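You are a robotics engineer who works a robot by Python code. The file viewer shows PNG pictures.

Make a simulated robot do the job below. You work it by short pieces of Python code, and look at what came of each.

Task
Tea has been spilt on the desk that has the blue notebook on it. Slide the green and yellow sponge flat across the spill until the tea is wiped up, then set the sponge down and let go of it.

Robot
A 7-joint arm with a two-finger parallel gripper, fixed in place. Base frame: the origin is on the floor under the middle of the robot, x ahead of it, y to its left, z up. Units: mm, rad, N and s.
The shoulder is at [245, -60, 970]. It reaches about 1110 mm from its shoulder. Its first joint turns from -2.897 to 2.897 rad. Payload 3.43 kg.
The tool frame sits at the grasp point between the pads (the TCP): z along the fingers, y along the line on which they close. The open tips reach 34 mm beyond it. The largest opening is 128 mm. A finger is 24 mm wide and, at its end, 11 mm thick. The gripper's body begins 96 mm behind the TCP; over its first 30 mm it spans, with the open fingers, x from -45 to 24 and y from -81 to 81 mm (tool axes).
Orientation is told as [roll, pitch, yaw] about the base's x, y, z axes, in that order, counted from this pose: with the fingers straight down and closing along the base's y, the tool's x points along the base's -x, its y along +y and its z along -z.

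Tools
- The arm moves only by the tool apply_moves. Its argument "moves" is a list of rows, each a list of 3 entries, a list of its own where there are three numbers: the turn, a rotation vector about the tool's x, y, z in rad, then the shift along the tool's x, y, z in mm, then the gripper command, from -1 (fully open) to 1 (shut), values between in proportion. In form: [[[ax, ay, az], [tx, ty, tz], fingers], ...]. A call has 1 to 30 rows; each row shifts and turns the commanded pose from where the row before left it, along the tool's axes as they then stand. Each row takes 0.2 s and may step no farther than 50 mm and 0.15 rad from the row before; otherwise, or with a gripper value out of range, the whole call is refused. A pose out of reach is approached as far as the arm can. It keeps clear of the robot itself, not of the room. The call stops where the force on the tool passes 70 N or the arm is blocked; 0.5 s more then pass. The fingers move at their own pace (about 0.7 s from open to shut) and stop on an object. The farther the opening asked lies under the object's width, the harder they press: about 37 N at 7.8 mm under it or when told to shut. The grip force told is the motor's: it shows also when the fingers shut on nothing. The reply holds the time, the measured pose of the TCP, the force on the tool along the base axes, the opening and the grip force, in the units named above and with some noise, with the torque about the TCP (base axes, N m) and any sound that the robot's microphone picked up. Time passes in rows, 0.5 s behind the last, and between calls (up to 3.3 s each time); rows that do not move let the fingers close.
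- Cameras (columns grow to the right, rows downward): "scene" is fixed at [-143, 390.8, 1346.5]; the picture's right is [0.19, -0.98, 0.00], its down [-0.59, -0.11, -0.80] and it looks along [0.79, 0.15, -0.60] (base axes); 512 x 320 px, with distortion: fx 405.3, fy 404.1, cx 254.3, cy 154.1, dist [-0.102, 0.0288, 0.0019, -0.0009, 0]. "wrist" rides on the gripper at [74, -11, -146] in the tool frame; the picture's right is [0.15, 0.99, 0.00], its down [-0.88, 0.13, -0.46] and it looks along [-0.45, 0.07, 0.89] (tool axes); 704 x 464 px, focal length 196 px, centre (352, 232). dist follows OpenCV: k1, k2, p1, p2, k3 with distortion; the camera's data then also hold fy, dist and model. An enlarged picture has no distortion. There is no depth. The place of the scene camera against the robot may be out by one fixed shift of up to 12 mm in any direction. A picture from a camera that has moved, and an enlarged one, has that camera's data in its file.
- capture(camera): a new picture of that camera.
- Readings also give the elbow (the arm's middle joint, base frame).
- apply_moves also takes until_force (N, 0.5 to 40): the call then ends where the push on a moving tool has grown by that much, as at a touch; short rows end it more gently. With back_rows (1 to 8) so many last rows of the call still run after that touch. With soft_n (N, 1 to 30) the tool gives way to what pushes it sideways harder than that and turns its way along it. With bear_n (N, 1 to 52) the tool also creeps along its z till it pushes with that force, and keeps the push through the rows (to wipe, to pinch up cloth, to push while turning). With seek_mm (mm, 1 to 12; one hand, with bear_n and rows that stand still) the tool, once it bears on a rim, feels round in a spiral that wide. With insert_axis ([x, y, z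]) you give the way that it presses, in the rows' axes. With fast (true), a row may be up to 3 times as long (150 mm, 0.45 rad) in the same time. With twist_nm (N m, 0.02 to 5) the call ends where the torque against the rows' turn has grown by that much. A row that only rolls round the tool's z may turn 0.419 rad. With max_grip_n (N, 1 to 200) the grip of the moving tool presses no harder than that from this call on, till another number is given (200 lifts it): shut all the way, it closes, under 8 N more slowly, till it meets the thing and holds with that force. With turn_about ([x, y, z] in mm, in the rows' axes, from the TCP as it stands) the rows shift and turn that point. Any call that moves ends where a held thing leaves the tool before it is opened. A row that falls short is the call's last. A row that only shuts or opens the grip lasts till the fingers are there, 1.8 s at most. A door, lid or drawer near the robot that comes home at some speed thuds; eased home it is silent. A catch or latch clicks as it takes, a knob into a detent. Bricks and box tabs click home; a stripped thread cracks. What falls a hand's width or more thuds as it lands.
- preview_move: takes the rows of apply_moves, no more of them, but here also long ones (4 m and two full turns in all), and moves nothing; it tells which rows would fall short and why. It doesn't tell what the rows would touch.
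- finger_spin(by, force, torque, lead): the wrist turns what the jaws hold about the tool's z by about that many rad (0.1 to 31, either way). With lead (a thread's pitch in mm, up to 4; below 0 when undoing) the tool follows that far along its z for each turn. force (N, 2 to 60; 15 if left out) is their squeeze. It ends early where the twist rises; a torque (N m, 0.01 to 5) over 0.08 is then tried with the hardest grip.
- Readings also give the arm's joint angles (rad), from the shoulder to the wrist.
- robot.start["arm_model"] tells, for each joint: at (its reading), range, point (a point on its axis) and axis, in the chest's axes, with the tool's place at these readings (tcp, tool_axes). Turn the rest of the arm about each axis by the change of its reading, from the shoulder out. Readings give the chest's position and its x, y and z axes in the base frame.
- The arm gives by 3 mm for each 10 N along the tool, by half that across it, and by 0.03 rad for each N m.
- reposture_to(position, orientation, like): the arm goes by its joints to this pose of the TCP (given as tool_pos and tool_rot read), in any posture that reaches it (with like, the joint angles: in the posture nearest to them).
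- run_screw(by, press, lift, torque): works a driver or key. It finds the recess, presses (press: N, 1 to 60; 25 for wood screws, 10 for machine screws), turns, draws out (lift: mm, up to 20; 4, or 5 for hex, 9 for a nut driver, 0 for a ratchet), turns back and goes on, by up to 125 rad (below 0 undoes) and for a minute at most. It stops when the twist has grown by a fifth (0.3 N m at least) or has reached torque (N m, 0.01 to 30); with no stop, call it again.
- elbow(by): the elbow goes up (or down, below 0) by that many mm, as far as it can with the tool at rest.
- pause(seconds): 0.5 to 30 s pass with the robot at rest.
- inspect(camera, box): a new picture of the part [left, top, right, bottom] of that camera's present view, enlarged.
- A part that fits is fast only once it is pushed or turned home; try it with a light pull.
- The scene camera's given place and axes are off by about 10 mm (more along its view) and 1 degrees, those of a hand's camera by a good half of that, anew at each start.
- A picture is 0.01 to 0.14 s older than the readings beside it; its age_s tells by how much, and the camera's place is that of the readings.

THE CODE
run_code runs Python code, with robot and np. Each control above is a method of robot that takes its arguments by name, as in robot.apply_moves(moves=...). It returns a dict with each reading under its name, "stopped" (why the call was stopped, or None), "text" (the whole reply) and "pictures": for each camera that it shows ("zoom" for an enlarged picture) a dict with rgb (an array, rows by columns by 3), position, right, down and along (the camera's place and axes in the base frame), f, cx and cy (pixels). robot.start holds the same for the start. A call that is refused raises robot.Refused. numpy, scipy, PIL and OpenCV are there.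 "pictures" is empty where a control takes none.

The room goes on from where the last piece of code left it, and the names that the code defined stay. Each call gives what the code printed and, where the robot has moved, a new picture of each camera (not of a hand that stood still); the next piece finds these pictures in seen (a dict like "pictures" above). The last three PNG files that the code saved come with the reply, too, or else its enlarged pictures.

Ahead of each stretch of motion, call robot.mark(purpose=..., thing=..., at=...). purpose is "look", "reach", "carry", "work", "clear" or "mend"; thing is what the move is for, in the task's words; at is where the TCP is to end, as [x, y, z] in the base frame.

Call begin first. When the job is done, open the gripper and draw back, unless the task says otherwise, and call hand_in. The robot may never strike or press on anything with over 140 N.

Request:
begin()

```text
The code runs in /workdir/runs/start0.
time: 0.0
tool_pos: [512.9, 267.6, 1002.2]
tool_rot: [-0.001, 0.0, 0.0]
contact_force: [0.0, -0.6, 0.4]
wrist_torque: [-0.03, 0.02, 0.05]
width: 128.0
grasp_force: 0.1
joint angles: [-0.885, 0.002, 0.035, 2.093, 0.021, 1.038, 0.902]
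elbow: [268.8, -23.7, 1425.7]
chest position: [258.5, -0.7, 965.9]
chest axes: [[0.9999, 0.0004, -0.0137], [-0.0004, 1.0, 0.0], [0.0137, 0.0, 0.9999]]
at 0 s; pictures: scene, wrist
```

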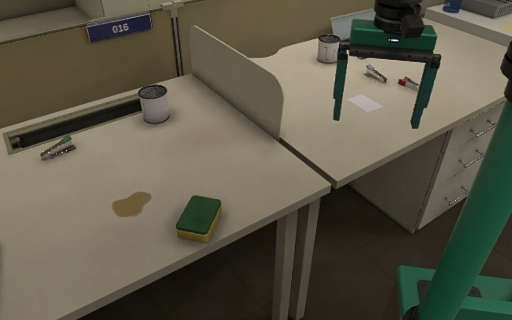

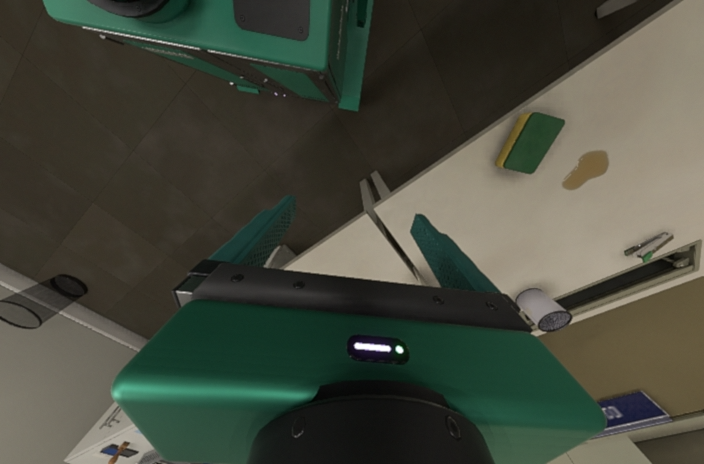

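```python
import numpy as np, cv2
from PIL import Image
print(robot.start.keys())
for k,p in robot.start['pictures'].items():
    print(k, {a:b for a,b in p.items() if a!='rgb'})
print(robot.start['arm_model'])
for k,p in robot.start['pictures'].items():
    Image.fromarray(p['rgb']).resize((p['rgb'].shape[1]*2,p['rgb'].shape[0]*2),Image.LANCZOS).save(k+'_0.png')
```

```text
dict_keys(['stopped', 'text', 'time', 'tool_pos', 'tool_rot', 'contact_force', 'wrist_torque', 'width', 'grasp_force', 'joint angles', 'elbow', 'chest position', 'chest axes', 'pictures', 'arm_model'])
scene {'position': array([-143. ,  390.8, 1346.5]), 'right': array([ 0.1896, -0.9819,  0.    ]), 'down': array([-0.5868, -0.1133, -0.8018]), 'along': array([ 0.7872,  0.152 , -0.5977]), 'f': 405.3, 'cx': 254.3, 'cy': 154.1, 'fy': 404.1, 'dist': array([-0.102 ,  0.0288,  0.0019, -0.0009,  0.    ]), 'model': 'radial', 'age_s': 0.071}
wrist {'position': array([ 438.5,  256.3, 1147.2]), 'right': array([-1.466e-01,  9.891e-01, -4.000e-04]), 'down': array([0.88  , 0.1306, 0.4566]), 'along': array([ 0.4517,  0.0666, -0.8898]), 'f': 195.7, 'cx': 352.0, 'cy': 232.0, 'age_s': 0.039}
{'at': [-0.88523, 0.00175, 0.03473, 2.09282, 0.02059, 1.03865, 0.90199], 'range': [[-2.86234, 2.86234], [-1.46608, 2.05949], [-2.56563, 2.56563], [0.03491, 2.56563], [-1.46608, 1.46608], [-2.00713, 2.00713], [-3.00197, 3.00197]], 'point': [[-11.2, -60.0, -146.5], [-13.3, -60.0, 3.5], [-15.0, -59.8, 140.2], [6.1, -26.5, 459.5], [187.1, 209.0, 338.8], [234.3, 267.4, 296.3], [236.2, 267.4, 226.3]], 'axis': [[0.0137, 0.0, -0.9999], [-0.774, 0.6331, -0.0106], [-0.0126, 0.0013, 0.9999], [-0.7955, 0.6059, -0.0108], [-0.2912, -0.3978, -0.87], [-0.7844, 0.6199, -0.021], [0.027, 0.0004, -0.9996]], 'slides': [False, False, False, False, False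, False, False], 'tcp': [241.1, 267.5, 45.4], 'tool_axes': [[-0.9996, -0.0002, -0.027], [-0.0002, 1.0, 0.0004], [0.027, 0.0004, -0.9996]]}
at 0 s; pictures: scene_0.png, wrist_0.png
```

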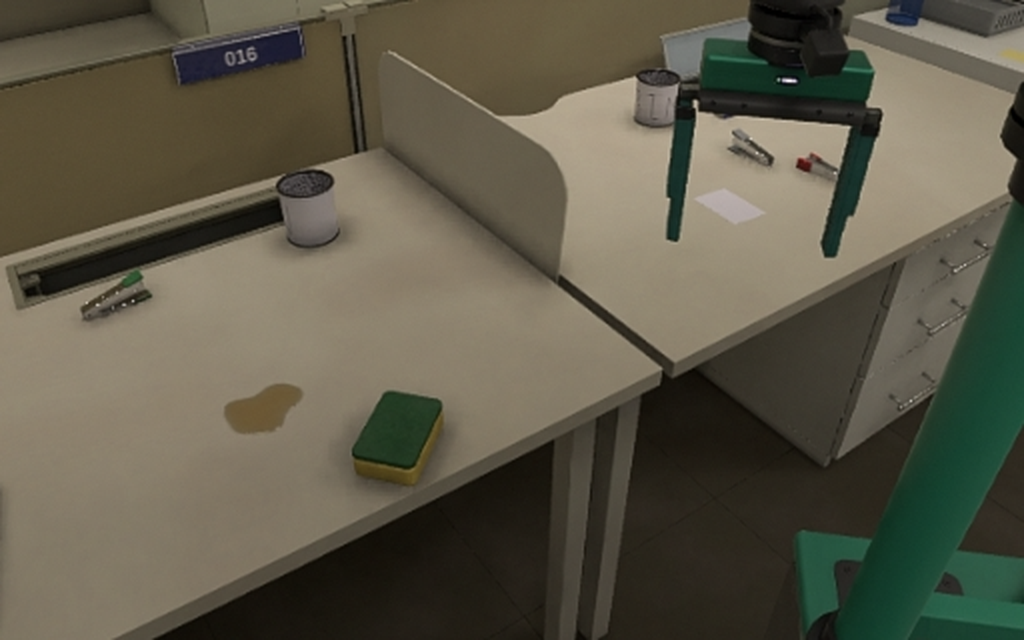

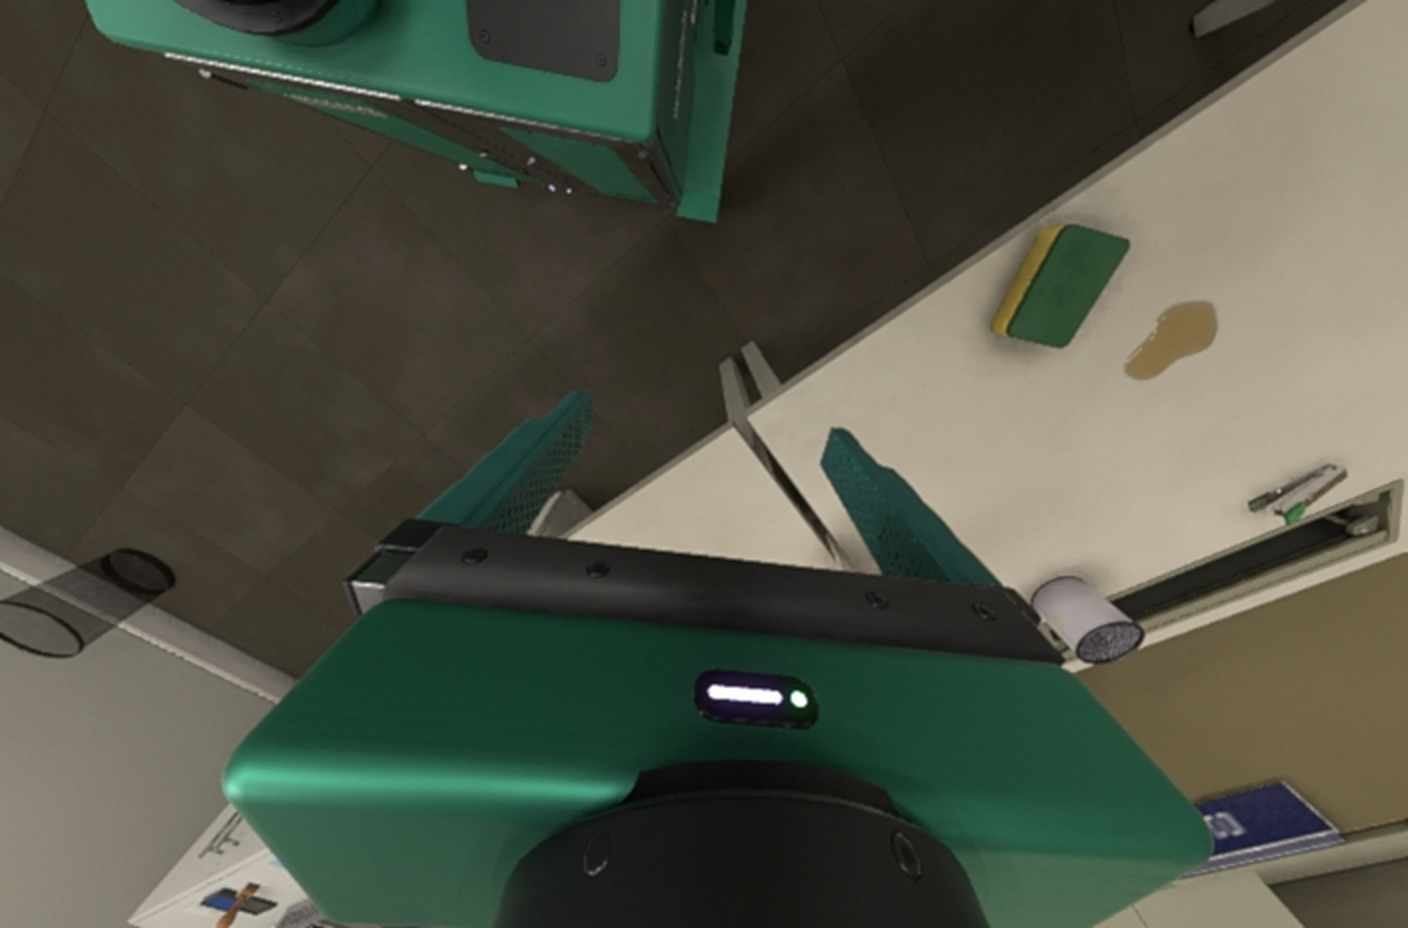

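```python
Z={}
def zoom(cam,box,name):
    r=robot.inspect(camera=cam,box=box)
    p=r['pictures']['zoom']; Z[name]=p
    Image.fromarray(p['rgb']).save(name+'.png')
    print(name,p['rgb'].shape,{a:b for a,b in p.items() if a!='rgb'})
    return p
zoom('scene',[0,200,130,320],'a')
zoom('scene',[300,0,512,140],'b')
zoom('scene',[100,170,240,260],'c')
```

```text
a (320, 512, 3) {'position': array([-143. ,  390.8, 1346.5]), 'right': array([ 0.1896, -0.9819,  0.    ]), 'down': array([-0.5868, -0.1133, -0.8018]), 'along': array([ 0.7872,  0.152 , -0.5977]), 'f': 1012.0, 'cx': 707.1, 'cy': -115.9, 'age_s': 0.071}
b (320, 512, 3) {'position': array([-143. ,  390.8, 1346.5]), 'right': array([ 0.1896, -0.9819,  0.    ]), 'down': array([-0.5868, -0.1133, -0.8018]), 'along': array([ 0.7872,  0.152 , -0.5977]), 'f': 865.5, 'cx': -84.3, 'cy': 350.1, 'age_s': 0.071}
c (320, 512, 3) {'position': array([-143. ,  390.8, 1346.5]), 'right': array([ 0.1896, -0.9819,  0.    ]), 'down': array([-0.5868, -0.1133, -0.8018]), 'along': array([ 0.7872,  0.152 , -0.5977]), 'f': 1406.2, 'cx': 553.7, 'cy': -55.4, 'age_s': 0.071}
at 0 s; pictures: a.png, b.png, c.png
```

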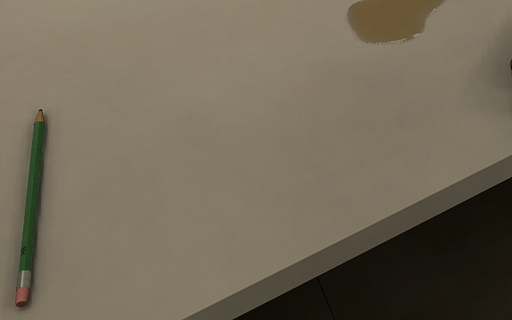

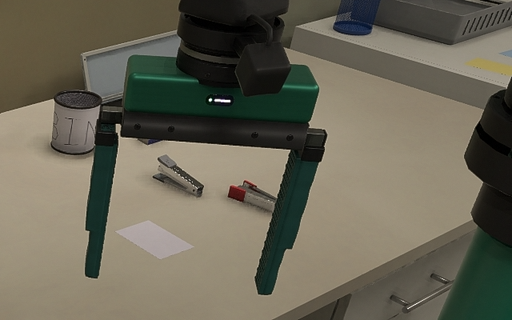

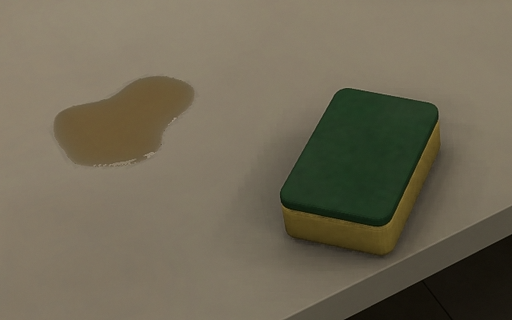

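```python
zoom('wrist',[480,95,630,200],'d')
zoom('wrist',[540,0,704,200],'e')
zoom('wrist',[50,390,180,464],'f')
```

```text
d (464, 704, 3) {'position': array([ 438.5,  256.3, 1147.2]), 'right': array([-1.466e-01,  9.891e-01, -4.000e-04]), 'down': array([0.88  , 0.1306, 0.4566]), 'along': array([ 0.4517,  0.0666, -0.8898]), 'f': 865.0, 'cx': -545.1, 'cy': 605.4, 'age_s': 0.039}
e (464, 704, 3) {'position': array([ 438.5,  256.3, 1147.2]), 'right': array([-1.466e-01,  9.891e-01, -4.000e-04]), 'down': array([0.88  , 0.1306, 0.4566]), 'along': array([ 0.4517,  0.0666, -0.8898]), 'f': 454.1, 'cx': -112.6, 'cy': 538.2, 'age_s': 0.039}
f (464, 704, 3) {'position': array([ 438.5,  256.3, 1147.2]), 'right': array([-1.466e-01,  9.891e-01, -4.000e-04]), 'down': array([0.88  , 0.1306, 0.4566]), 'along': array([ 0.4517,  0.0666, -0.8898]), 'f': 1060.1, 'cx': 1635.4, 'cy': -792.4, 'age_s': 0.039}
at 0 s; pictures: d.png, e.png, f.png
```

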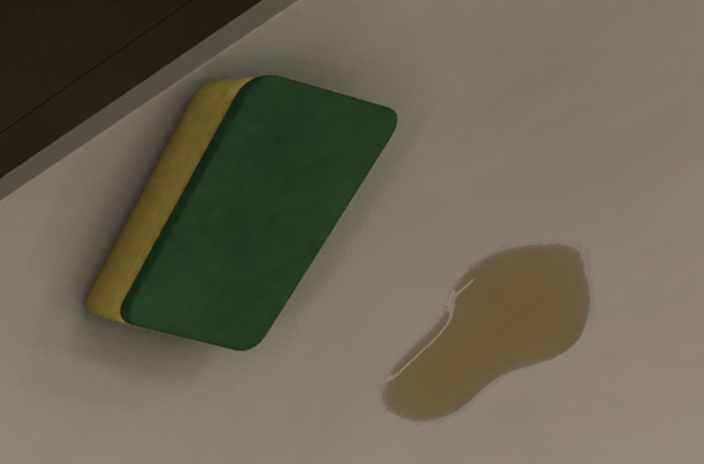

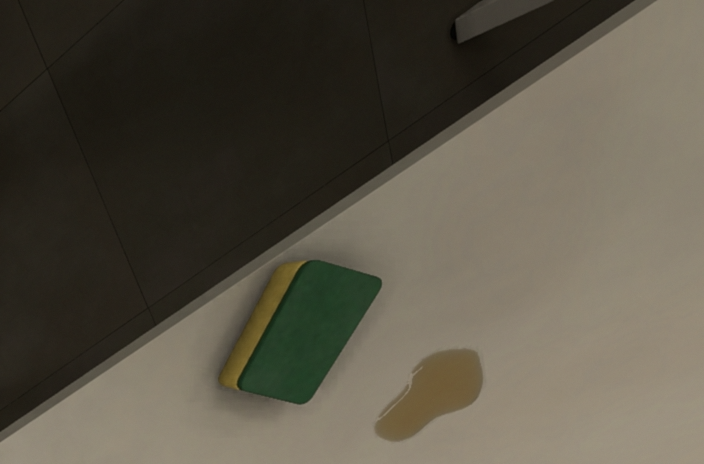

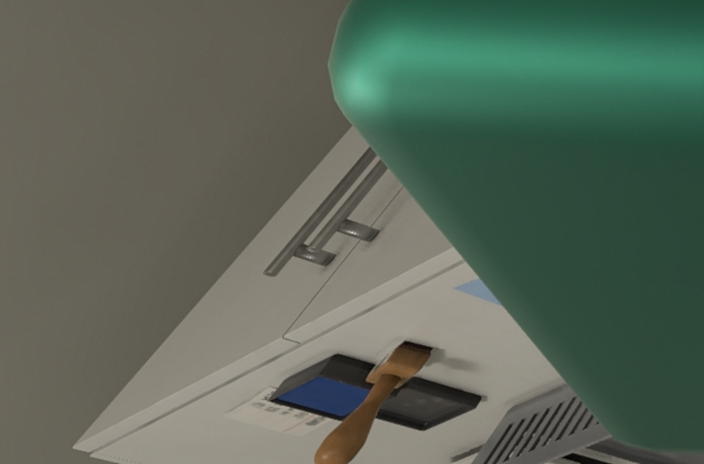

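```python
def ray(p,u,v):
    if 'dist' in p:
        K=np.array([[p['f'],0,p['cx']],[0,p['fy'],p['cy']],[0,0,1]])
        x,y=cv2.undistortPoints(np.array([[[u,v]]],float),K,np.array(p['dist']))[0,0]
    else:
        x=(u-p['cx'])/p['f']; y=(v-p['cy'])/p['f']
    d=x*np.array(p['right'])+y*np.array(p['down'])+np.array(p['along'])
    return np.array(p['position'],float), d/np.linalg.norm(d)
def tri(*rs):
    A=np.zeros((3,3));b=np.zeros(3)
    for o,d in rs:
        M=np.eye(3)-np.outer(d,d);A+=M;b+=M@o
    X=np.linalg.solve(A,b)
    return X,[round(float(np.linalg.norm(np.cross(X-o,d))),1) for o,d in rs]
def onz(p,u,v,z):
    o,d=ray(p,u,v); return o+d*(z-o[2])/d[2]
def proj(p,X):
    d=np.array(X,float)-p['position']
    x,y,z=d@p['right'],d@p['down'],d@p['along']
    if 'dist' in p:
        K=np.array([[p['f'],0,p['cx']],[0,p['fy'],p['cy']],[0,0,1]])
        return cv2.projectPoints(np.array([[x,y,z]]),np.zeros(3),np.zeros(3),K,np.array(p['dist']))[0][0,0]
    return np.array([p['cx']+p['f']*x/z,p['cy']+p['f']*y/z])
np.set_printoptions(precision=1,suppress=True)
pairs={'FR':((388,228),(262,72)),'FL':((277,201),(402,110)),'BL':((342,87),(254,354)),'BR':((441,104),(117,318)),
'FRb':((388,257),(203,80)),'BRb':((441,141),(82,310)),
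'spill_tip':((190,85),(400,416)),'spill_c':((120,122),(505,325))}
for k,(a,b) in pairs.items():
    print(k,*tri(ray(Z['c'],*a),ray(Z['d'],*b)))
S=robot.start['pictures']['scene'];W=robot.start['pictures']['wrist']
print('desk corner',*tri(ray(S,331,185.5),ray(W,374,207)))
print('desk corner2',*tri(ray(S,336,182),ray(W,366,213)))
print('tray corner',*tri(ray(S,8,154),ray(W,701,240)))
print('can top',*tri(ray(S,152.5,91.5),ray(W,554.5,320.5)))
```

```text
FR [362.3 577.1 745.8] [7.9, 7.9]
FL [366.8 642.7 746.7] [9.9, 9.9]
BL [465.7 637.  746.6] [9.1, 9.1]
BR [460.7 569.8 746.9] [11.6, 11.6]
FRb [363.7 577.8 717.8] [10.0, 10.0]
BRb [460.6 572.1 716.7] [10.1, 10.1]
spill_tip [484.1 752.8 714.9] [5.7, 5.7]
spill_c [437.  777.6 717.1] [9.5, 9.5]
desk corner [587.4 339.5 721.1] [11.1, 11.1]
desk corner2 [606.5 326.2 717.2] [12.8, 12.8]
tray corner [ 557.4 1197.8  710. ] [9.5, 9.5]
can top [813.3 871.  792.2] [10.0, 10.0]
at 0 s; pictures: none, as the robot has not moved
```

```python
from scipy.spatial.transform import Rotation as Rot, Slerp
R0=np.diag([-1.,1,-1])
def Rof(rpy): return Rot.from_euler('xyz',rpy).as_matrix()@R0
def rpyof(R): return Rot.from_matrix(R@R0.T).as_euler('xyz')
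def rows_from(p,R,poses):
    out=[]
    for q,Q,g in poses:
        t=R.T@(np.array(q,float)-p); w=Rot.from_matrix(R.T@Q).as_rotvec()
        out.append([w.tolist(),t.tolist(),float(g)]); p=np.array(q,float);R=Q
    return out
P=np.array(robot.start['tool_pos'],float);R=Rof(robot.start['tool_rot'])
for nm,pts in (('c',[(54,125),(75,105),(112,97),(140,78),(175,77),(194,95),(170,122),(155,155),(120,165),(78,163)]),('d',[(382,395),(420,420),(460,405),(500,375),(560,355),(588,315),(580,252),(540,244),(490,255),(455,290),(440,330)])):
    print(nm,np.array([onz(Z[nm],u,v,717)[:2] for u,v in pts]).tolist().__repr__()[:0], np.round([onz(Z[nm],u,v,717)[:2] for u,v in pts]).tolist())
print('edge',onz(W,374,207,717),onz(W,690,0,717),onz(S,331,185.5,717),onz(S,60,319,717))
print('pencil',onz(Z['a'],41,110,720),onz(Z['a'],22,305,720))
print('stapler',onz(S,42,158,720),onz(S,75,149,720))
print('can',onz(S,156,118,717))
print('divider',onz(S,278,138,717),onz(S,194,74,717))
for q,rpy in (([414,607,760],[0,0,0]),([440,780,760],[0,0,0]),([400,820,760],[0,0,0]),([400,820,760],[0,-0.3,0.9]),([440,850,760],[0,-0.35,1.2]),([414,607,760],[0,-0.35,0])):
    r=robot.preview_move(moves=rows_from(P,R,[(np.array(q)+[0,0,100],Rof(rpy),-1),(q,Rof(rpy),-1)]))
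    print(q,rpy,r['text'])
print(Rof([0,-0.35,0])[:,2]*100)
```

```text
c  [[436.0, 828.0], [456.0, 823.0], [468.0, 803.0], [488.0, 793.0], [494.0, 770.0], [480.0, 751.0], [453.0, 756.0], [423.0, 753.0], [411.0, 771.0], [408.0, 797.0]]
d  [[473.0, 727.0], [482.0, 754.0], [472.0, 768.0], [456.0, 778.0], [443.0, 800.0], [424.0, 800.0], [399.0, 776.0], [399.0, 755.0], [406.0, 735.0], [423.0, 730.0], [440.0, 735.0]]
edge [585.  329.4 717. ] [184.7 743.1 717. ] [598.3 349.3 717. ] [156.3 788.7 717. ]
pencil [ 285.7 1014.3  720. ] [136.1 908.6 720. ]
stapler [ 560.7 1093.5  720. ] [ 614.2 1026.8  720. ]
can [807.9 872.2 717. ]
divider [771.3 501.  717. ] [1117.1  853.5  717. ]
[414, 607, 760] [0, 0, 0] every row is in reach
[440, 780, 760] [0, 0, 0] would fall short: row 1 (row 1: the arm is stretched; short by 11.0 mm and 0.0 rad; another posture of the arm reaches the last pose)
[400, 820, 760] [0, 0, 0] would fall short: row 1, 2 (row 1: the arm is stretched; short by 46.0 mm and 0.0 rad; no clear posture reaches the last pose from here; it does with the tool turned by [0.524, 0.0, 0.0] rad about the base axes)
[400, 820, 760] [0, -0.3, 0.9] every row is in reach
[440, 850, 760] [0, -0.35, 1.2] every row is in reach
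[414, 607, 760] [0, -0.35, 0] every row is in reach
[ 34.3   0.  -93.9]
at 0 s; pictures: scene, wrist
```

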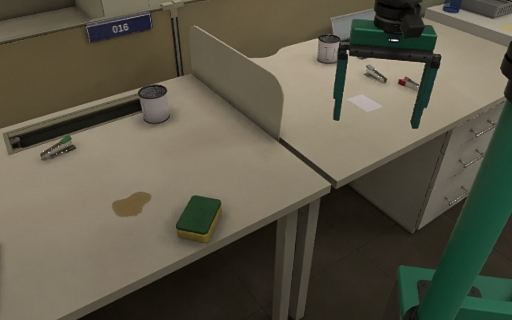

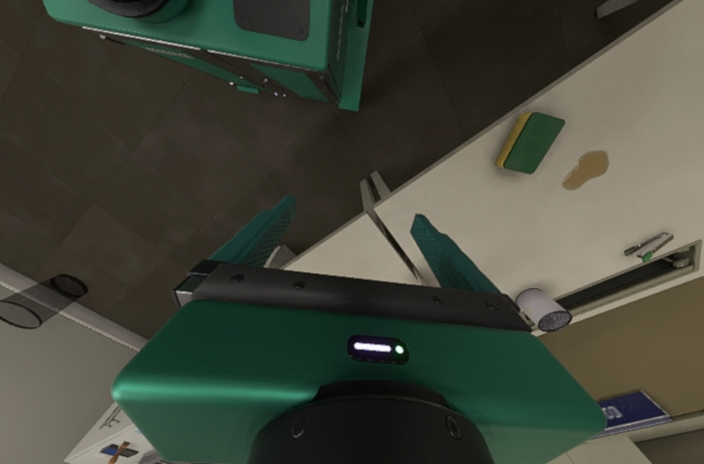

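```python
def gw(w): return 1-2*w/128
def ease(s): return s*s*(3-2*s)*0.6+0.4*s
def line(p,R,q,Q,g0,g1,n,lift=0):
    sl=Slerp([0,1],Rot.from_matrix([R,Q]));out=[]
    for i in range(1,n+1):
        s=ease(i/n)
        out.append((np.array(p)+(np.array(q)-np.array(p))*s+np.array([0,0,lift*4*s*(1-s)]),sl(s).as_matrix(),g0+(g1-g0)*s))
    return out
def show(r):
    print({k:r.get(k) for k in ('time','stopped','tool_pos','tool_rot','contact_force','wrist_torque','width','grasp_force','joint angles')})
LEAN=-0.35
Q=Rof([0,LEAN,-0.06]); q=np.array([368,608,865.])
poses=line(P,R,q,Q,-1,gw(104),12,lift=20)
rows=rows_from(P,R,poses)
print(max(np.linalg.norm(r[1]) for r in rows), robot.preview_move(moves=rows)['text'])
robot.mark(purpose='reach',thing='green and yellow sponge',at=q.tolist())
r=robot.apply_moves(moves=rows); show(r)
CP,CR=q.copy(),Q.copy()
```

```text
42.803081605811116 every row is in reach
{'time': 3.4, 'stopped': None, 'tool_pos': [367.1, 608.0, 866.0], 'tool_rot': [0.003, -0.35, -0.061], 'contact_force': [-0.2, 0.6, -1.0], 'wrist_torque': [0.02, -0.02, 0.01], 'width': 103.9, 'grasp_force': 0.2, 'joint angles': [-1.55, 0.714, 0.119, 1.452, 0.735, 0.887, 1.101]}
at 3 s; pictures: scene, wrist
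```

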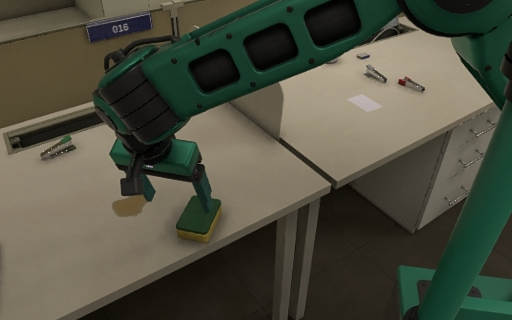

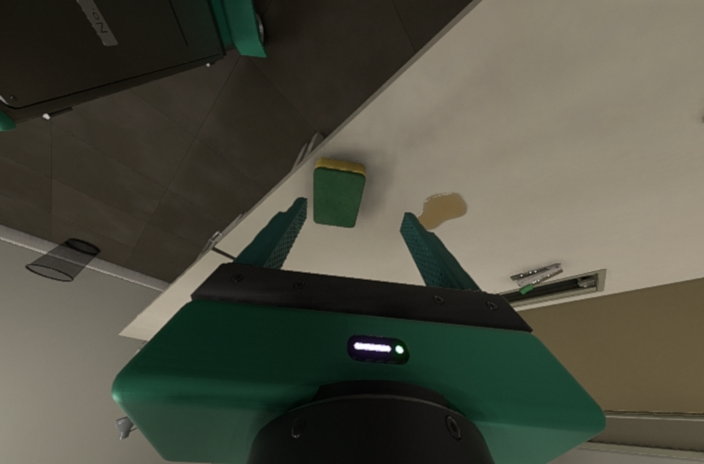

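```python
W1=seen['wrist'];S1=seen['scene']
zoom('wrist',[285,140,485,250],'g')
zoom('wrist',[604,60,704,180],'h')
zoom('scene',[320,20,480,130],'i')
```

```text
g (464, 704, 3) {'position': array([247.1, 603.6, 976.7]), 'right': array([-0.1,  1. , -0. ]), 'down': array([0.7, 0.1, 0.7]), 'along': array([ 0.7,  0. , -0.7]), 'f': 689.0, 'cx': 235.8, 'cy': 362.2, 'age_s': 0.036}
h (464, 704, 3) {'position': array([247.1, 603.6, 976.7]), 'right': array([-0.1,  1. , -0. ]), 'down': array([0.7, 0.1, 0.7]), 'along': array([ 0.7,  0. , -0.7]), 'f': 756.9, 'cx': -657.1, 'cy': 665.1, 'age_s': 0.036}
i (320, 512, 3) {'position': array([-143. ,  390.8, 1346.5]), 'right': array([ 0.2, -1. ,  0. ]), 'down': array([-0.6, -0.1, -0.8]), 'along': array([ 0.8,  0.2, -0.6]), 'f': 1111.8, 'cx': -158.3, 'cy': 386.5, 'age_s': 0.102}
at 3 s; pictures: g.png, h.png, i.png
```

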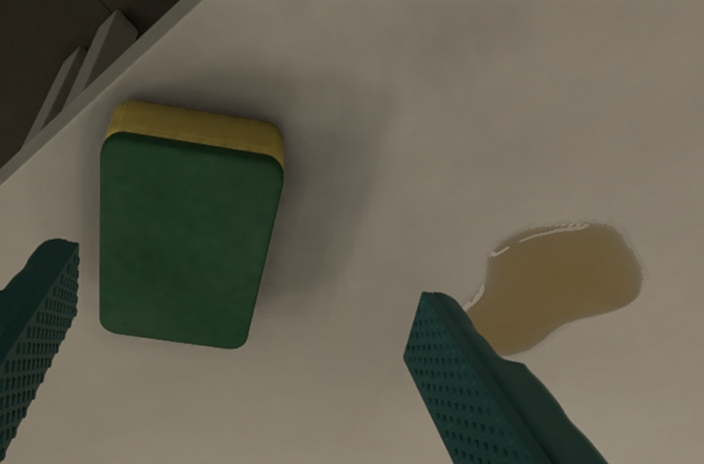

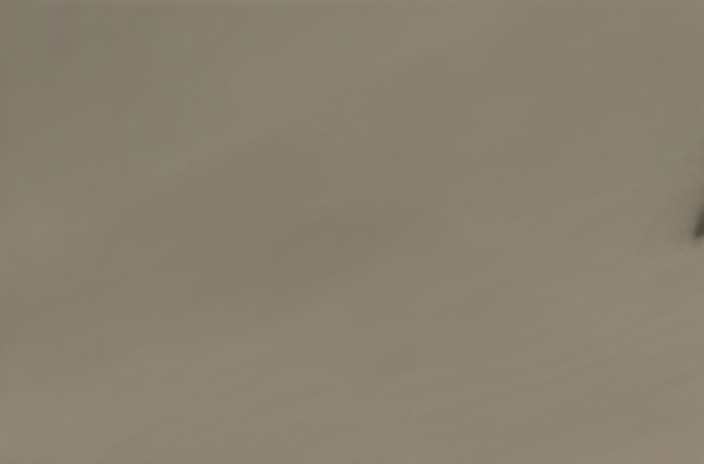

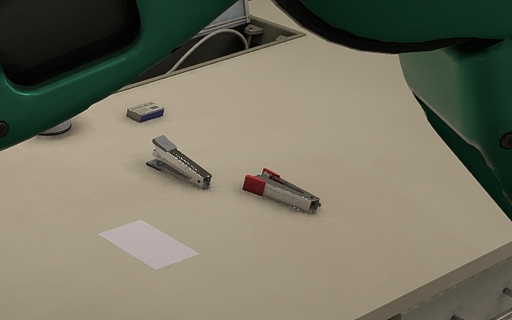

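```python
P1=np.array(r['tool_pos']);R1=Rof(r['tool_rot'])
def intool(p,u,v,z,P,R):
    o,d=ray(p,u,v);o=R.T@(o-P);d=R.T@d
    return o+d*(z-o[2])/d[2]
for uv in ((423,293),(404,357),(78,243),(77,313)): print(uv,intool(Z['g'],*uv,34,P1,R1))
# sponge top: green mask, fit four edge lines
def green_corners(p):
    a=p['rgb'].astype(float); 
    m=((a[...,1]>a[...,0]*1.35)&(a[...,1]>a[...,2]*1.22)).astype(np.uint8)
    m=cv2.morphologyEx(m,cv2.MORPH_OPEN,np.ones((3,3)))
    c=max(cv2.findContours(m,cv2.RETR_EXTERNAL,cv2.CHAIN_APPROX_NONE)[0],key=cv2.contourArea)[:,0]
    return c
for nm in 'cdg':
    c=green_corners(Z[nm])
    for z in (742,747,752):
        X=np.array([onz(Z[nm],u,v,z)[:2] for u,v in c],np.float32)
        print(nm,z,np.round(np.hstack(cv2.minAreaRect(X)),1))
pts={'FR':((388,228),(262,72),(101,133)),'FL':((277,201),(402,110),(286,158)),'BL':((342,87),(254,354),(244,351)),'BR':((441,104),(117,318),(99,331))}
for k,(a,b,c) in pts.items(): print(k,*tri(ray(Z['d'],*b),ray(Z['g'],*c)))
print('tray',*tri(ray(W,701,240),ray(W1,606,269)))
print('spill', *tri(ray(Z['d'],570,275),ray(Z['g'],625,255)))
```

```text
(423, 293) [12.7 50.  34. ]
(404, 357) [-7.4 49.9 34. ]
(78, 243) [ 12.9 -45.3  34. ]
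(77, 313) [ -7.6 -44.7  34. ]
c 742 [425.7 618.3  69.3 103.8  86.3]
c 747 [421.  616.4  68.7 102.9  86.3]
c 752 [416.3 614.5  68.2 102.1  86.3]
d 742 [410.8 597.2  70.5  98.3  85.9]
d 747 [411.1 593.   69.7  97.1  85.9]
d 752 [411.5 588.8  68.8  95.9  85.9]
g 742 [434.5 583.4  70.4 106.3  85.8]
g 747 [430.5 583.8  68.9 104.   85.8]
g 752 [426.5 584.2  67.4 101.8  85.8]
FR [365.9 555.5 764.2] [2.6, 2.6]
FL [369.1 618.2 762.5] [2.9, 2.9]
BL [462.9 611.9 765.1] [3.1, 3.1]
BR [458.6 547.6 763.9] [4.3, 4.3]
tray [ 545.7 1127.3  735.6] [1.9, 1.9]
spill [412.2 764.6 735.5] [6.1, 6.1]
at 3 s; pictures: none, as the robot has not moved
```

```python
zoom('scene',[105,140,235,245],'j')
zoom('wrist',[230,185,480,305],'k')
Image.fromarray(Z['b']['rgb'][90:320,60:360]).resize((1200,920),Image.LANCZOS).save('b_big.png')
Image.fromarray(Z['j']['rgb']).resize((1280,800),Image.LANCZOS).save('j_big.png')
```

```text
j (320, 512, 3) {'position': array([-143. ,  390.8, 1346.5]), 'right': array([ 0.2, -1. ,  0. ]), 'down': array([-0.6, -0.1, -0.8]), 'along': array([ 0.8,  0.2, -0.6]), 'f': 1212.0, 'cx': 511.7, 'cy': 43.0, 'age_s': 0.102}
k (464, 704, 3) {'position': array([247.1, 603.6, 976.7]), 'right': array([-0.1,  1. , -0. ]), 'down': array([0.7, 0.1, 0.7]), 'along': array([ 0.7,  0. , -0.7]), 'f': 551.2, 'cx': 343.6, 'cy': 195.4, 'age_s': 0.036}
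at 3 s; pictures: k.png, b_big.png, j_big.png
```

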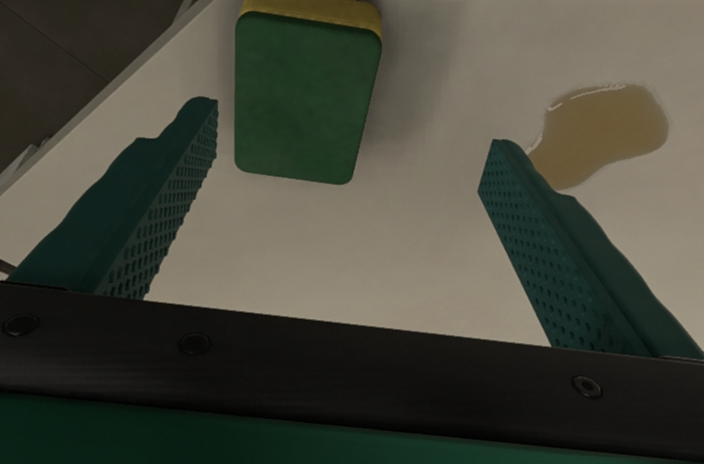

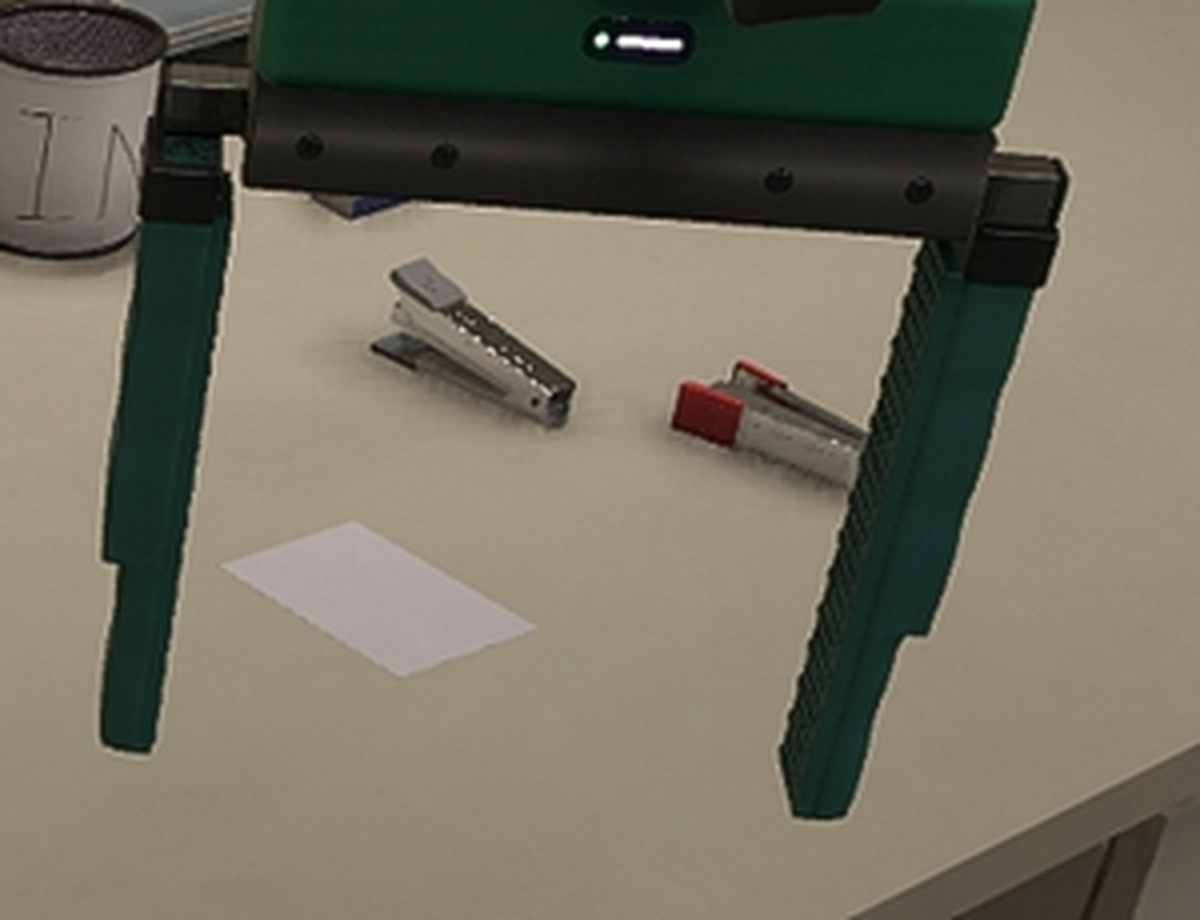

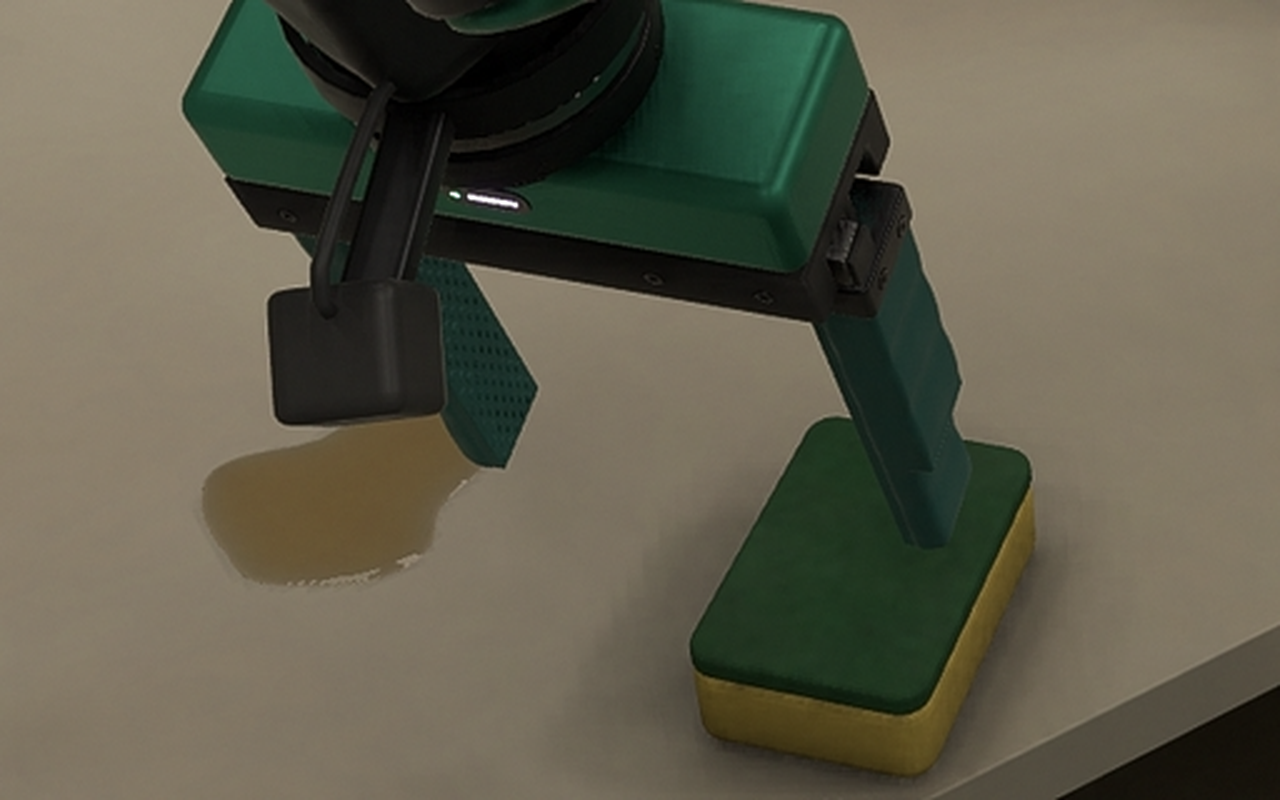

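```python
from scipy.optimize import least_squares
P0=np.array(robot.start['tool_pos'],float);RR0=Rof(robot.start['tool_rot'])
def corr(p,e):
    q=dict(p);M=np.column_stack([p['right'],p['down'],p['along']])
    q['position']=p['position']+M@e[:3]
    M=M@Rot.from_rotvec(e[3:6]).as_matrix()
    q['right'],q['down'],q['along']=M.T
    return q
bb=lambda u,v:((u+.5)/4+60-.5,(v+.5)/4+90-.5)
jb=lambda u,v:((u+.5)/2.5-.5,(v+.5)/2.5-.5)
def fitquad(p,z=750):
    c=green_corners(p); X=np.array([onz(p,u,v,z)[:2] for u,v in c],np.float32)
    box=cv2.boxPoints(cv2.minAreaRect(X));L=[]
    for i in range(4):
        a,b=box[i],box[(i+1)%4];l=np.linalg.norm(b-a);t=(b-a)/l;n=np.array([-t[1],t[0]])
        s=(X-a)@t;m=(abs((X-a)@n)<4)&(s>12)&(s<l-12)
        vx,vy,x0,y0=cv2.fitLine(c[m].astype(np.float32),cv2.DIST_HUBER,0,.01,.01).ravel()
        L.append(np.cross([x0,y0,1],[x0+vx,y0+vy,1]))
    out={};cen=X.mean(0)
    for i in range(4):
        h=np.cross(L[i],L[(i+1)%4]);uv=h[:2]/h[2];w=onz(p,*uv,z)[:2]-cen
        out[('B' if w[0]>0 else 'F')+('L' if w[1]>0 else 'R')]=tuple(uv)
    return out
obs=[] # (cam kind, pic, point name, uv, sigma px, pose)
for nm,kind in (('c','s'),('d','w'),('g','w')):
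    fq=fitquad(Z[nm]);print(nm,{k:np.round(v,1).tolist() for k,v in fq.items()})
    for k,uv in fq.items(): obs.append((kind,Z[nm],k,uv,2.5,None))
obs+=[('s',S,'dc',(331,185.5),1,None),('w',W,'dc',(374,207),1,None),
('s',S,'tray',(8,154),1.5,None),('w',W,'tray',(701,240),1.5,None),('w',W1,'tray',(606,269),1.5,None),
('s',S,'can',(152.5,91.5),1,None),('w',W,'can',(554.5,320.5),1,None),
('s',S,'stg',(68,138),1.5,None),('w',W,'stg',(647,257.5),1.5,None),('w',W1,'stg',(525,290),1.5,None)]
p0=(P0,RR0,128.);p1=(P1,R1,103.9)
tobs=[('w',W1,'s1',(237,278),.7,p1),('w',W1,'s2',(299,285),.7,p1),('w',W1,'s3',(438.5,299.5),.7,p1),('w',W1,'s4',(491.5,305),.7,p1),('w',W1,'led',(399.5,349.5),.7,p1),
('s',Z['b'],'s4',bb(310,146),1,p0),('s',Z['b'],'s3',bb(444,155),1,p0),('s',Z['b'],'s2',bb(779,180),1,p0),('s',Z['b'],'s1',bb(919,189),1,p0),('s',Z['b'],'led',bb(601,40),1,p0),
('s',Z['j'],'s4',jb(287,215),1,p1),('s',Z['j'],'s2',jb(653,278),1,p1),('s',Z['j'],'s1',jb(763,296),1,p1),('s',Z['j'],'led',jb(455,194),1,p1),
('s',Z['b'],'t++',bb(151,752),1.2,p0),('s',Z['b'],'t+-',bb(794,815),1.2,p0),('s',Z['b'],'t--',bb(780,755),1.2,p0),
('s',Z['j'],'t++',jb(505,467),1.2,p1),('s',Z['j'],'t-+',jb(538,387),1.2,p1),('s',Z['j'],'t+-',jb(908,544),1.5,p1),
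('w',Z['k'],'t++',(493,139),1.5,p1),('w',Z['k'],'t-+',(478,192),1.5,p1),('w',Z['k'],'t+-',(217,100),1.5,p1),('w',Z['k'],'t--',(216,156),2,p1),
('w',W,'t++',(416.3,213.8),1,p0),('w',W,'t-+',(410.3,230.8),1,p0),('w',W,'t+-',(294.8,196.8),1,p0)]
def solve(obs,tobs,verbose=True):
    names=sorted({o[2] for o in obs}); tn=sorted({o[2] for o in tobs if o[2][0]!='t'})
    init={n:tri(*[ray(o[1],*o[3]) for o in obs if o[2]==n])[0] for n in names}
    tin={}
    for n in tn:
        rs=[]
        for o in tobs:
            if o[2]==n:
                a,d=ray(o[1],*o[3]);Pp,Rp,_=o[5];rs.append((Rp.T@(a-Pp),Rp.T@d))
        tin[n]=tri(*rs)[0]
    x0=np.hstack([np.zeros(12),[11,0,34]]+[init[n] for n in names]+[tin[n] for n in tn])
    def unpack(x):
        return x[:6],x[6:12],x[12:15],dict(zip(names+tn,x[15:].reshape(-1,3)))
    def res(x):
        es,ew,tp,X=unpack(x);out=[]
        for kind,p,n,uv,sg,pose in obs+tobs:
            if pose is None: Xw=X[n]
            else:
                Xt=X[n] if n[0]!='t' else np.array([tp[0]*(1 if n[1]=='+' else -1),(pose[2]/2+tp[1])*(1 if n[2]=='+' else -1),tp[2]])
                Xw=pose[0]+pose[1]@Xt
            out+=list((proj(corr(p,es if kind=='s' else ew),Xw)-uv)/sg)
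        out+=list(es/[12,12,16,.017,.017,.017])+list(ew/[5,5,8,.01,.01,.01])+list((tp-[11.5,0,34])/[1,1,1])
        zs=[X[k][2] for k in ('FR','FL','BL','BR')];out+=list((np.array(zs)-np.mean(zs))/0.7)
        return np.array(out)
    s=least_squares(res,x0,loss='soft_l1',x_scale='jac')
    es,ew,tp,X=unpack(s.x)
    if verbose:
        print('cost',s.cost,'es',es[:3],np.degrees(es[3:]),'ew',ew[:3],np.degrees(ew[3:]),'tp',tp)
        for n in X: print(n,X[n])
        print(np.round(s.fun,1))
    return es,ew,X
es,ew,X=solve(obs,tobs)
```

```text
c {'BR': [442.2, 106.1], 'BL': [339.3, 87.1], 'FL': [273.2, 204.2], 'FR': [385.6, 227.0]}
d {'BR': [114.6, 318.5], 'BL': [252.5, 352.5], 'FL': [403.6, 113.0], 'FR': [251.1, 68.9]}
g {'BR': [101.0, 329.7], 'BL': [242.7, 349.4], 'FL': [287.3, 159.0], 'FR': [101.0, 129.1]}
cost 11.3117218818104 es [ 21.  -12.6  -2.9] [-0.4  0.4  0.2] ew [ -3.4   4.  -21. ] [0.1 0.1 0.2] tp [11.5  1.1 34.2]
BL [456.2 611.  778.3]
BR [452.2 546.1 777.7]
FL [361.1 618.5 777.8]
FR [356.6 552.9 777.3]
can [781.5 823.8 829.4]
dc [575.4 324.2 748.2]
stg [595.4 987.5 782.3]
tray [ 544.4 1143.7  747.5]
led [  23.8    7.2 -128.9]
s1 [  22.8  -52.6 -105.4]
s2 [  22.7  -28.6 -105.2]
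s3 [  22.7   29.8 -104.9]
s4 [  22.6   53.8 -104.7]
[-0.   0.2 -0.1  0.2  0.3 -0.6  0.5 -0.3  0.6  1.1 -0.8  0.1 -0.6 -1.2
  0.7 -0.1 -0.6 -0.6  0.7 -0.5  0.7  0.4 -0.2  0.2 -0.  -0.  -0.  -0.
 -0.1  0.   0.1  0.1 -0.1 -0.1  0.1  0.5  0.1  0.3 -0.3 -0.   0.1  0.
 -0.3 -0.1  0.   0.  -0.  -0.3  0.1  0.1  0.2  0.2 -0.1 -0.  -0.1  0.4
  0.2  0.3 -0.2 -0.3 -0.1 -0.2 -0.2 -0.3  0.4  0.2  0.1 -0.3  0.1  0.2
 -0.1  0.   0.2  0.1  0.3  0.   0.3  0.2 -0.4  0.  -0.5  0.  -0.5 -0.6
 -0.  -0.  -0.1 -0.4  0.3  0.3 -0.5  0.3 -0.9 -0.6 -0.7  0.9  0.5 -0.1
  1.7 -1.  -0.2 -0.4  0.4  0.2 -0.7  0.8 -2.6  0.1  0.2  0.4 -0.   1.1
  0.2 -0.7  0.   0.7 -0.1]
at 3 s; pictures: none, as the robot has not moved
```

```python
cs=lambda p:corr(p,es); cw=lambda p:corr(p,ew)
def spill_contour(p):
    a=cv2.GaussianBlur(p['rgb'],(0,0),1.2).astype(float)
    m=((a[...,2]<a[...,0]*0.66)&(a[...,1]<a[...,0]*0.9)&(a[...,0]>70)).astype(np.uint8)
    return m
for nm,f,seed in (('c',cs,(120,122)),('d',cw,(505,325)),('g',cw,(570,280))):
    m=spill_contour(Z[nm]);n,lab=cv2.connectedComponents(m)
    mm=(lab==lab[seed[1],seed[0]]).astype(np.uint8)
    c=max(cv2.findContours(mm,cv2.RETR_EXTERNAL,cv2.CHAIN_APPROX_NONE)[0],key=cv2.contourArea)[:,0]
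    for z in (743,748,753):
        Xs=np.array([onz(f(Z[nm]),u,v,z)[:2] for u,v in c],np.float32)
        print(nm,z,Xs.min(0),Xs.max(0),np.round(np.hstack(cv2.minAreaRect(Xs)),1))
    if nm=='d': SP=np.array([onz(f(Z[nm]),u,v,748)[:2] for u,v in c])
print('sponge bottom FR',*tri(ray(cs(Z['c']),388,257),ray(cw(Z['d']),203,80),ray(cw(Z['g']),120,99)))
print('edge',onz(cw(W),374,207,748),onz(cw(W),690,0,748),onz(cs(S),60,319,748),onz(cw(W1),482,0,748))
print('pencil',onz(cs(Z['a']),41,110,751),onz(cs(Z['a']),22,305,751))
# floor check: desk leg foot
print('leg foot',*tri(ray(cw(W),372,171.5),ray(cw(Z['g']),118,11)))
C=np.mean([X[k] for k in ('FR','FL','BL','BR')],0);d=X['BL']+X['BR']-X['FL']-X['FR'];print(C,np.arctan2(d[1],d[0])*1000)
```

```text
c 743 [399.9 714.7] [480.1 790.3] [438.4 743.3  66.9  84.1  45.4]
c 748 [395.6 711.9] [475.1 786.9] [433.8 740.3  66.3  83.4  45.4]
c 753 [391.2 709.1] [470.1 783.5] [429.1 737.2  65.8  82.7  45.4]
d 743 [395.2 719.7] [475.4 793.2] [433.2 746.4  66.5  83.   45.6]
d 748 [395.7 714.2] [474.9 786.8] [433.2 740.5  65.7  82.   45.6]
d 753 [396.1 708.7] [474.4 780.4] [433.2 734.7  64.9  81.   45.6]
g 743 [400.2 718.4] [479.  789.8] [434.2 747.2  66.3  72.4  44.8]
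g 748 [396.9 716.1] [474.1 786. ] [430.2 744.2  65.   71.   44.8]
g 753 [393.6 713.7] [469.2 782.3] [426.2 741.3  63.7  69.6  44.8]
sponge bottom FR [358.2 555.  750.4] [0.5, 0.3, 0.4]
edge [575.5 324.2 748. ] [185.  730.6 748. ] [153.7 750.9 748. ] [215.3 691.2 748. ]
pencil [279.  966.1 751. ] [134.9 866.4 751. ]
leg foot [630.  408.2 -53.9] [3.9, 3.9]
[406.5 582.1 777.8] -74.28280913922583
at 3 s; pictures: none, as the robot has not moved
```

```python
YAW=-0.074
G=np.array([398,582.7,793.]);QG=Rof([0,LEAN,YAW])
def bez(cp,s):
    cp=[np.array(c,float) for c in cp]
    while len(cp)>1: cp=[a+(b-a)*s for a,b in zip(cp[:-1],cp[1:])]
    return cp[0]
def curve(cp,R,Q,g0,g1,n):
    sl=Slerp([0,1],Rot.from_matrix([R,Q]))
    return [(bez(cp,ease(i/n)),sl(ease(i/n)).as_matrix(),g0+(g1-g0)*ease(i/n)) for i in range(1,n+1)]
poses=curve([CP,[386,583,850],[396,582.7,825],G],CR,QG,gw(104),gw(96),7)
print(np.array([p[0] for p in poses]))
robot.mark(purpose='reach',thing='green and yellow sponge',at=G.tolist())
r=robot.apply_moves(moves=rows_from(CP,CR,poses)); show(r)
CP,CR=G.copy(),QG.copy()
zoom('wrist',[250,150,470,295],'l');zoom('scene',[140,165,260,255],'m')
```

```text
[[372.7 601.8 860.7]
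 [379.3 594.2 852.9]
 [386.  588.1 841.9]
 [391.6 584.5 828.4]
 [395.3 583.1 814.2]
 [397.3 582.7 801.5]
 [398.  582.7 793. ]]
{'time': 6.0, 'stopped': None, 'tool_pos': [398.5, 582.2, 792.4], 'tool_rot': [0.002, -0.348, -0.069], 'contact_force': [-1.5, 0.3, 0.1], 'wrist_torque': [0.0, 0.02, -0.01], 'width': 95.6, 'grasp_force': 0.1, 'joint angles': [-1.452, 0.752, 0.173, 1.59, 0.658, 0.719, 1.187]}
l (464, 704, 3) {'position': array([278.4, 580.5, 905.4]), 'right': array([-0.1,  1. , -0. ]), 'down': array([0.7, 0.1, 0.7]), 'along': array([ 0.7,  0. , -0.7]), 'f': 626.4, 'cx': 326.4, 'cy': 262.4, 'age_s': 0.041}
m (320, 512, 3) {'position': array([-143. ,  390.8, 1346.5]), 'right': array([ 0.2, -1. ,  0. ]), 'down': array([-0.6, -0.1, -0.8]), 'along': array([ 0.8,  0.2, -0.6]), 'f': 1418.5, 'cx': 448.3, 'cy': -38.5, 'age_s': 0.107}
at 6 s; pictures: scene, wrist, l.png, m.png
```

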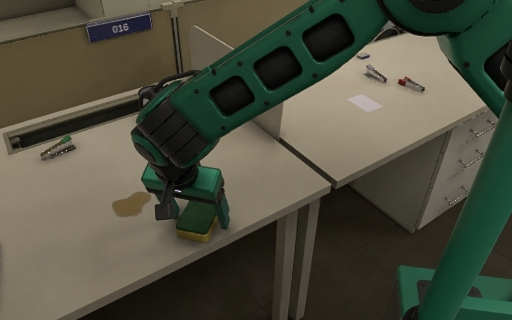

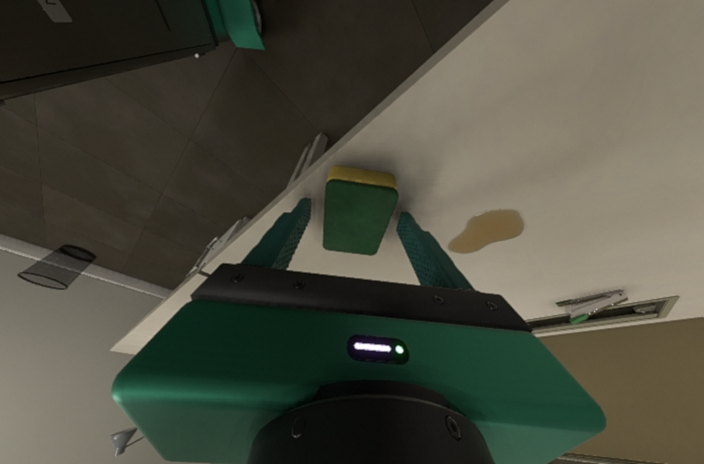

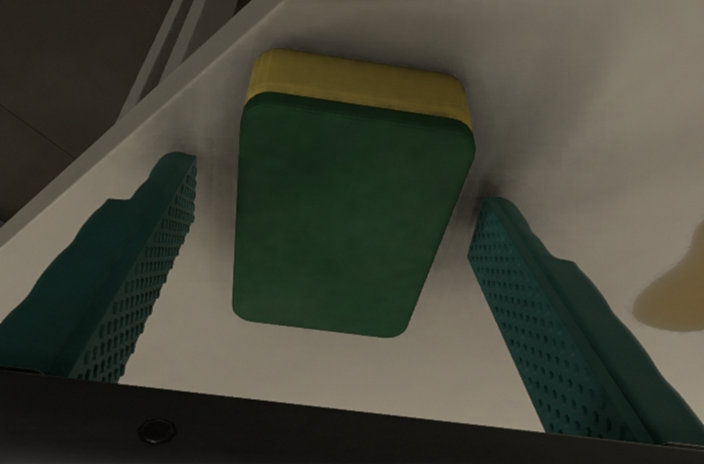

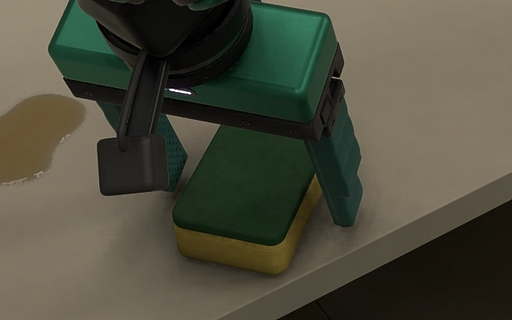

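```python
fq=fitquad(Z['l'],760);print(fq)
for k,uv in fq.items(): print(k,np.array(uv),proj(cw(Z['l']),X[k])); obs.append(('w',Z['l'],k,uv,2.5,None))
obs+=[('s',Z['c'],'FRb',(388,257),4,None),('w',Z['d'],'FRb',(203,80),4,None),('w',Z['g'],'FRb',(120,99),4,None)]
es,ew,X=solve(obs,tobs,False);print(ew,{k:X[k] for k in ('FR','FL','BL','BR','dc','FRb')})
P2=np.array(r['tool_pos']);R2=Rof(r['tool_rot'])
for sx in (12,-12):
    for sy in (48,-48): print(P2+R2@[sx,sy,34])
# spill extent in wiping axes
for ang in (135,140,145):
    a=np.radians(ang);u=np.array([np.cos(a),np.sin(a)]);v=np.array([np.sin(a),-np.cos(a)])
    print(ang,(SP@u).min(),(SP@u).max(),(SP@v).min(),(SP@v).max())
```

```text
{'BR': (np.float64(232.49291531965142), np.float64(317.38400358709697)), 'BL': (np.float64(400.4320202169921), np.float64(338.1801528928039)), 'FL': (np.float64(485.64377792866486), np.float64(124.19833815911963)), 'FR': (np.float64(242.57347480350336), np.float64(88.53363219797119))}
BR [232.5 317.4] [228.3 312.2]
BL [400.4 338.2] [399.2 333.3]
FL [485.6 124.2] [480.  123.1]
FR [242.6  88.5] [237.1  87.1]
[ -4.4   3.1 -20.7  -0.    0.    0. ] {'FR': array([356.8, 553.6, 777.5]), 'FL': array([360.9, 619.2, 778.1]), 'BL': array([456.5, 611.5, 779.1]), 'BR': array([452.9, 547.1, 778.2]), 'dc': array([576. , 325.1, 749. ]), 'FRb': array([358.4, 555.4, 751.1])}
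[402.1 630.1 756.4]
[395.5 534.4 756.3]
[424.6 628.6 764.6]
[418.  532.8 764.4]
135 176.39639300856751 258.40019788195826 797.0518627151704 863.0378586825602
140 102.63453905348794 184.842615214466 813.5324792154078 880.7192123753113
145 28.0915742837818 110.90265070129104 823.5325066952863 892.3420522060246
at 6 s; pictures: none, as the robot has not moved
```

```python
G2=np.array([398,583.0,795.])
robot.mark(purpose='reach',thing='green and yellow sponge',at=G2.tolist())
r=robot.apply_moves(moves=rows_from(CP,CR,[(G2,CR,0.6),(G2,CR,1),(G2,CR,1),(G2,CR,1)]),max_grip_n=25); show(r)
CP=G2.copy()
a=np.radians(135);U=np.array([np.cos(a),np.sin(a),0]);V=np.array([np.sin(a),-np.cos(a),0])
QW=Rof([0,LEAN,np.radians(45)])
OFF=8.7
def wp(u,v=830,z=795): return U*u+V*(v-OFF)+np.array([0,0,z])
A=wp(130,z=797);B=wp(300)
carry=curve([CP,CP+[0,0,55],A+[-8,-8,50],A],CR,QW,1,1,11)
rows=rows_from(CP,CR,carry+[(B,QW,1),(B+[0,0,30],QW,1)])
print(A,B,max(np.linalg.norm(x[0]) for x in rows),robot.preview_move(moves=rows)['text'])
if r['stopped'] is None and 55<r['width']<70:
    robot.mark(purpose='carry',thing='green and yellow sponge',at=A.tolist())
    r=robot.apply_moves(moves=rows_from(CP,CR,carry)); show(r)
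    CP,CR=A.copy(),QW.copy()
    zoom('wrist',[250,130,520,300],'n');zoom('scene',[90,150,240,250],'o')
```

```text
{'time': 10.1, 'stopped': None, 'tool_pos': [397.7, 581.3, 796.8], 'tool_rot': [0.004, -0.35, -0.079], 'contact_force': [0.1, 0.2, 2.3], 'wrist_torque': [-0.03, 0.0, -0.02], 'width': 25.9, 'grasp_force': 17.4, 'joint angles': [-1.456, 0.749, 0.176, 1.59, 0.667, 0.723, 1.194]}
[488.8 672.7 797. ] [368.6 792.9 795. ] 0.1013715339244172 every row is in reach
at 10 s; pictures: scene, wrist
```

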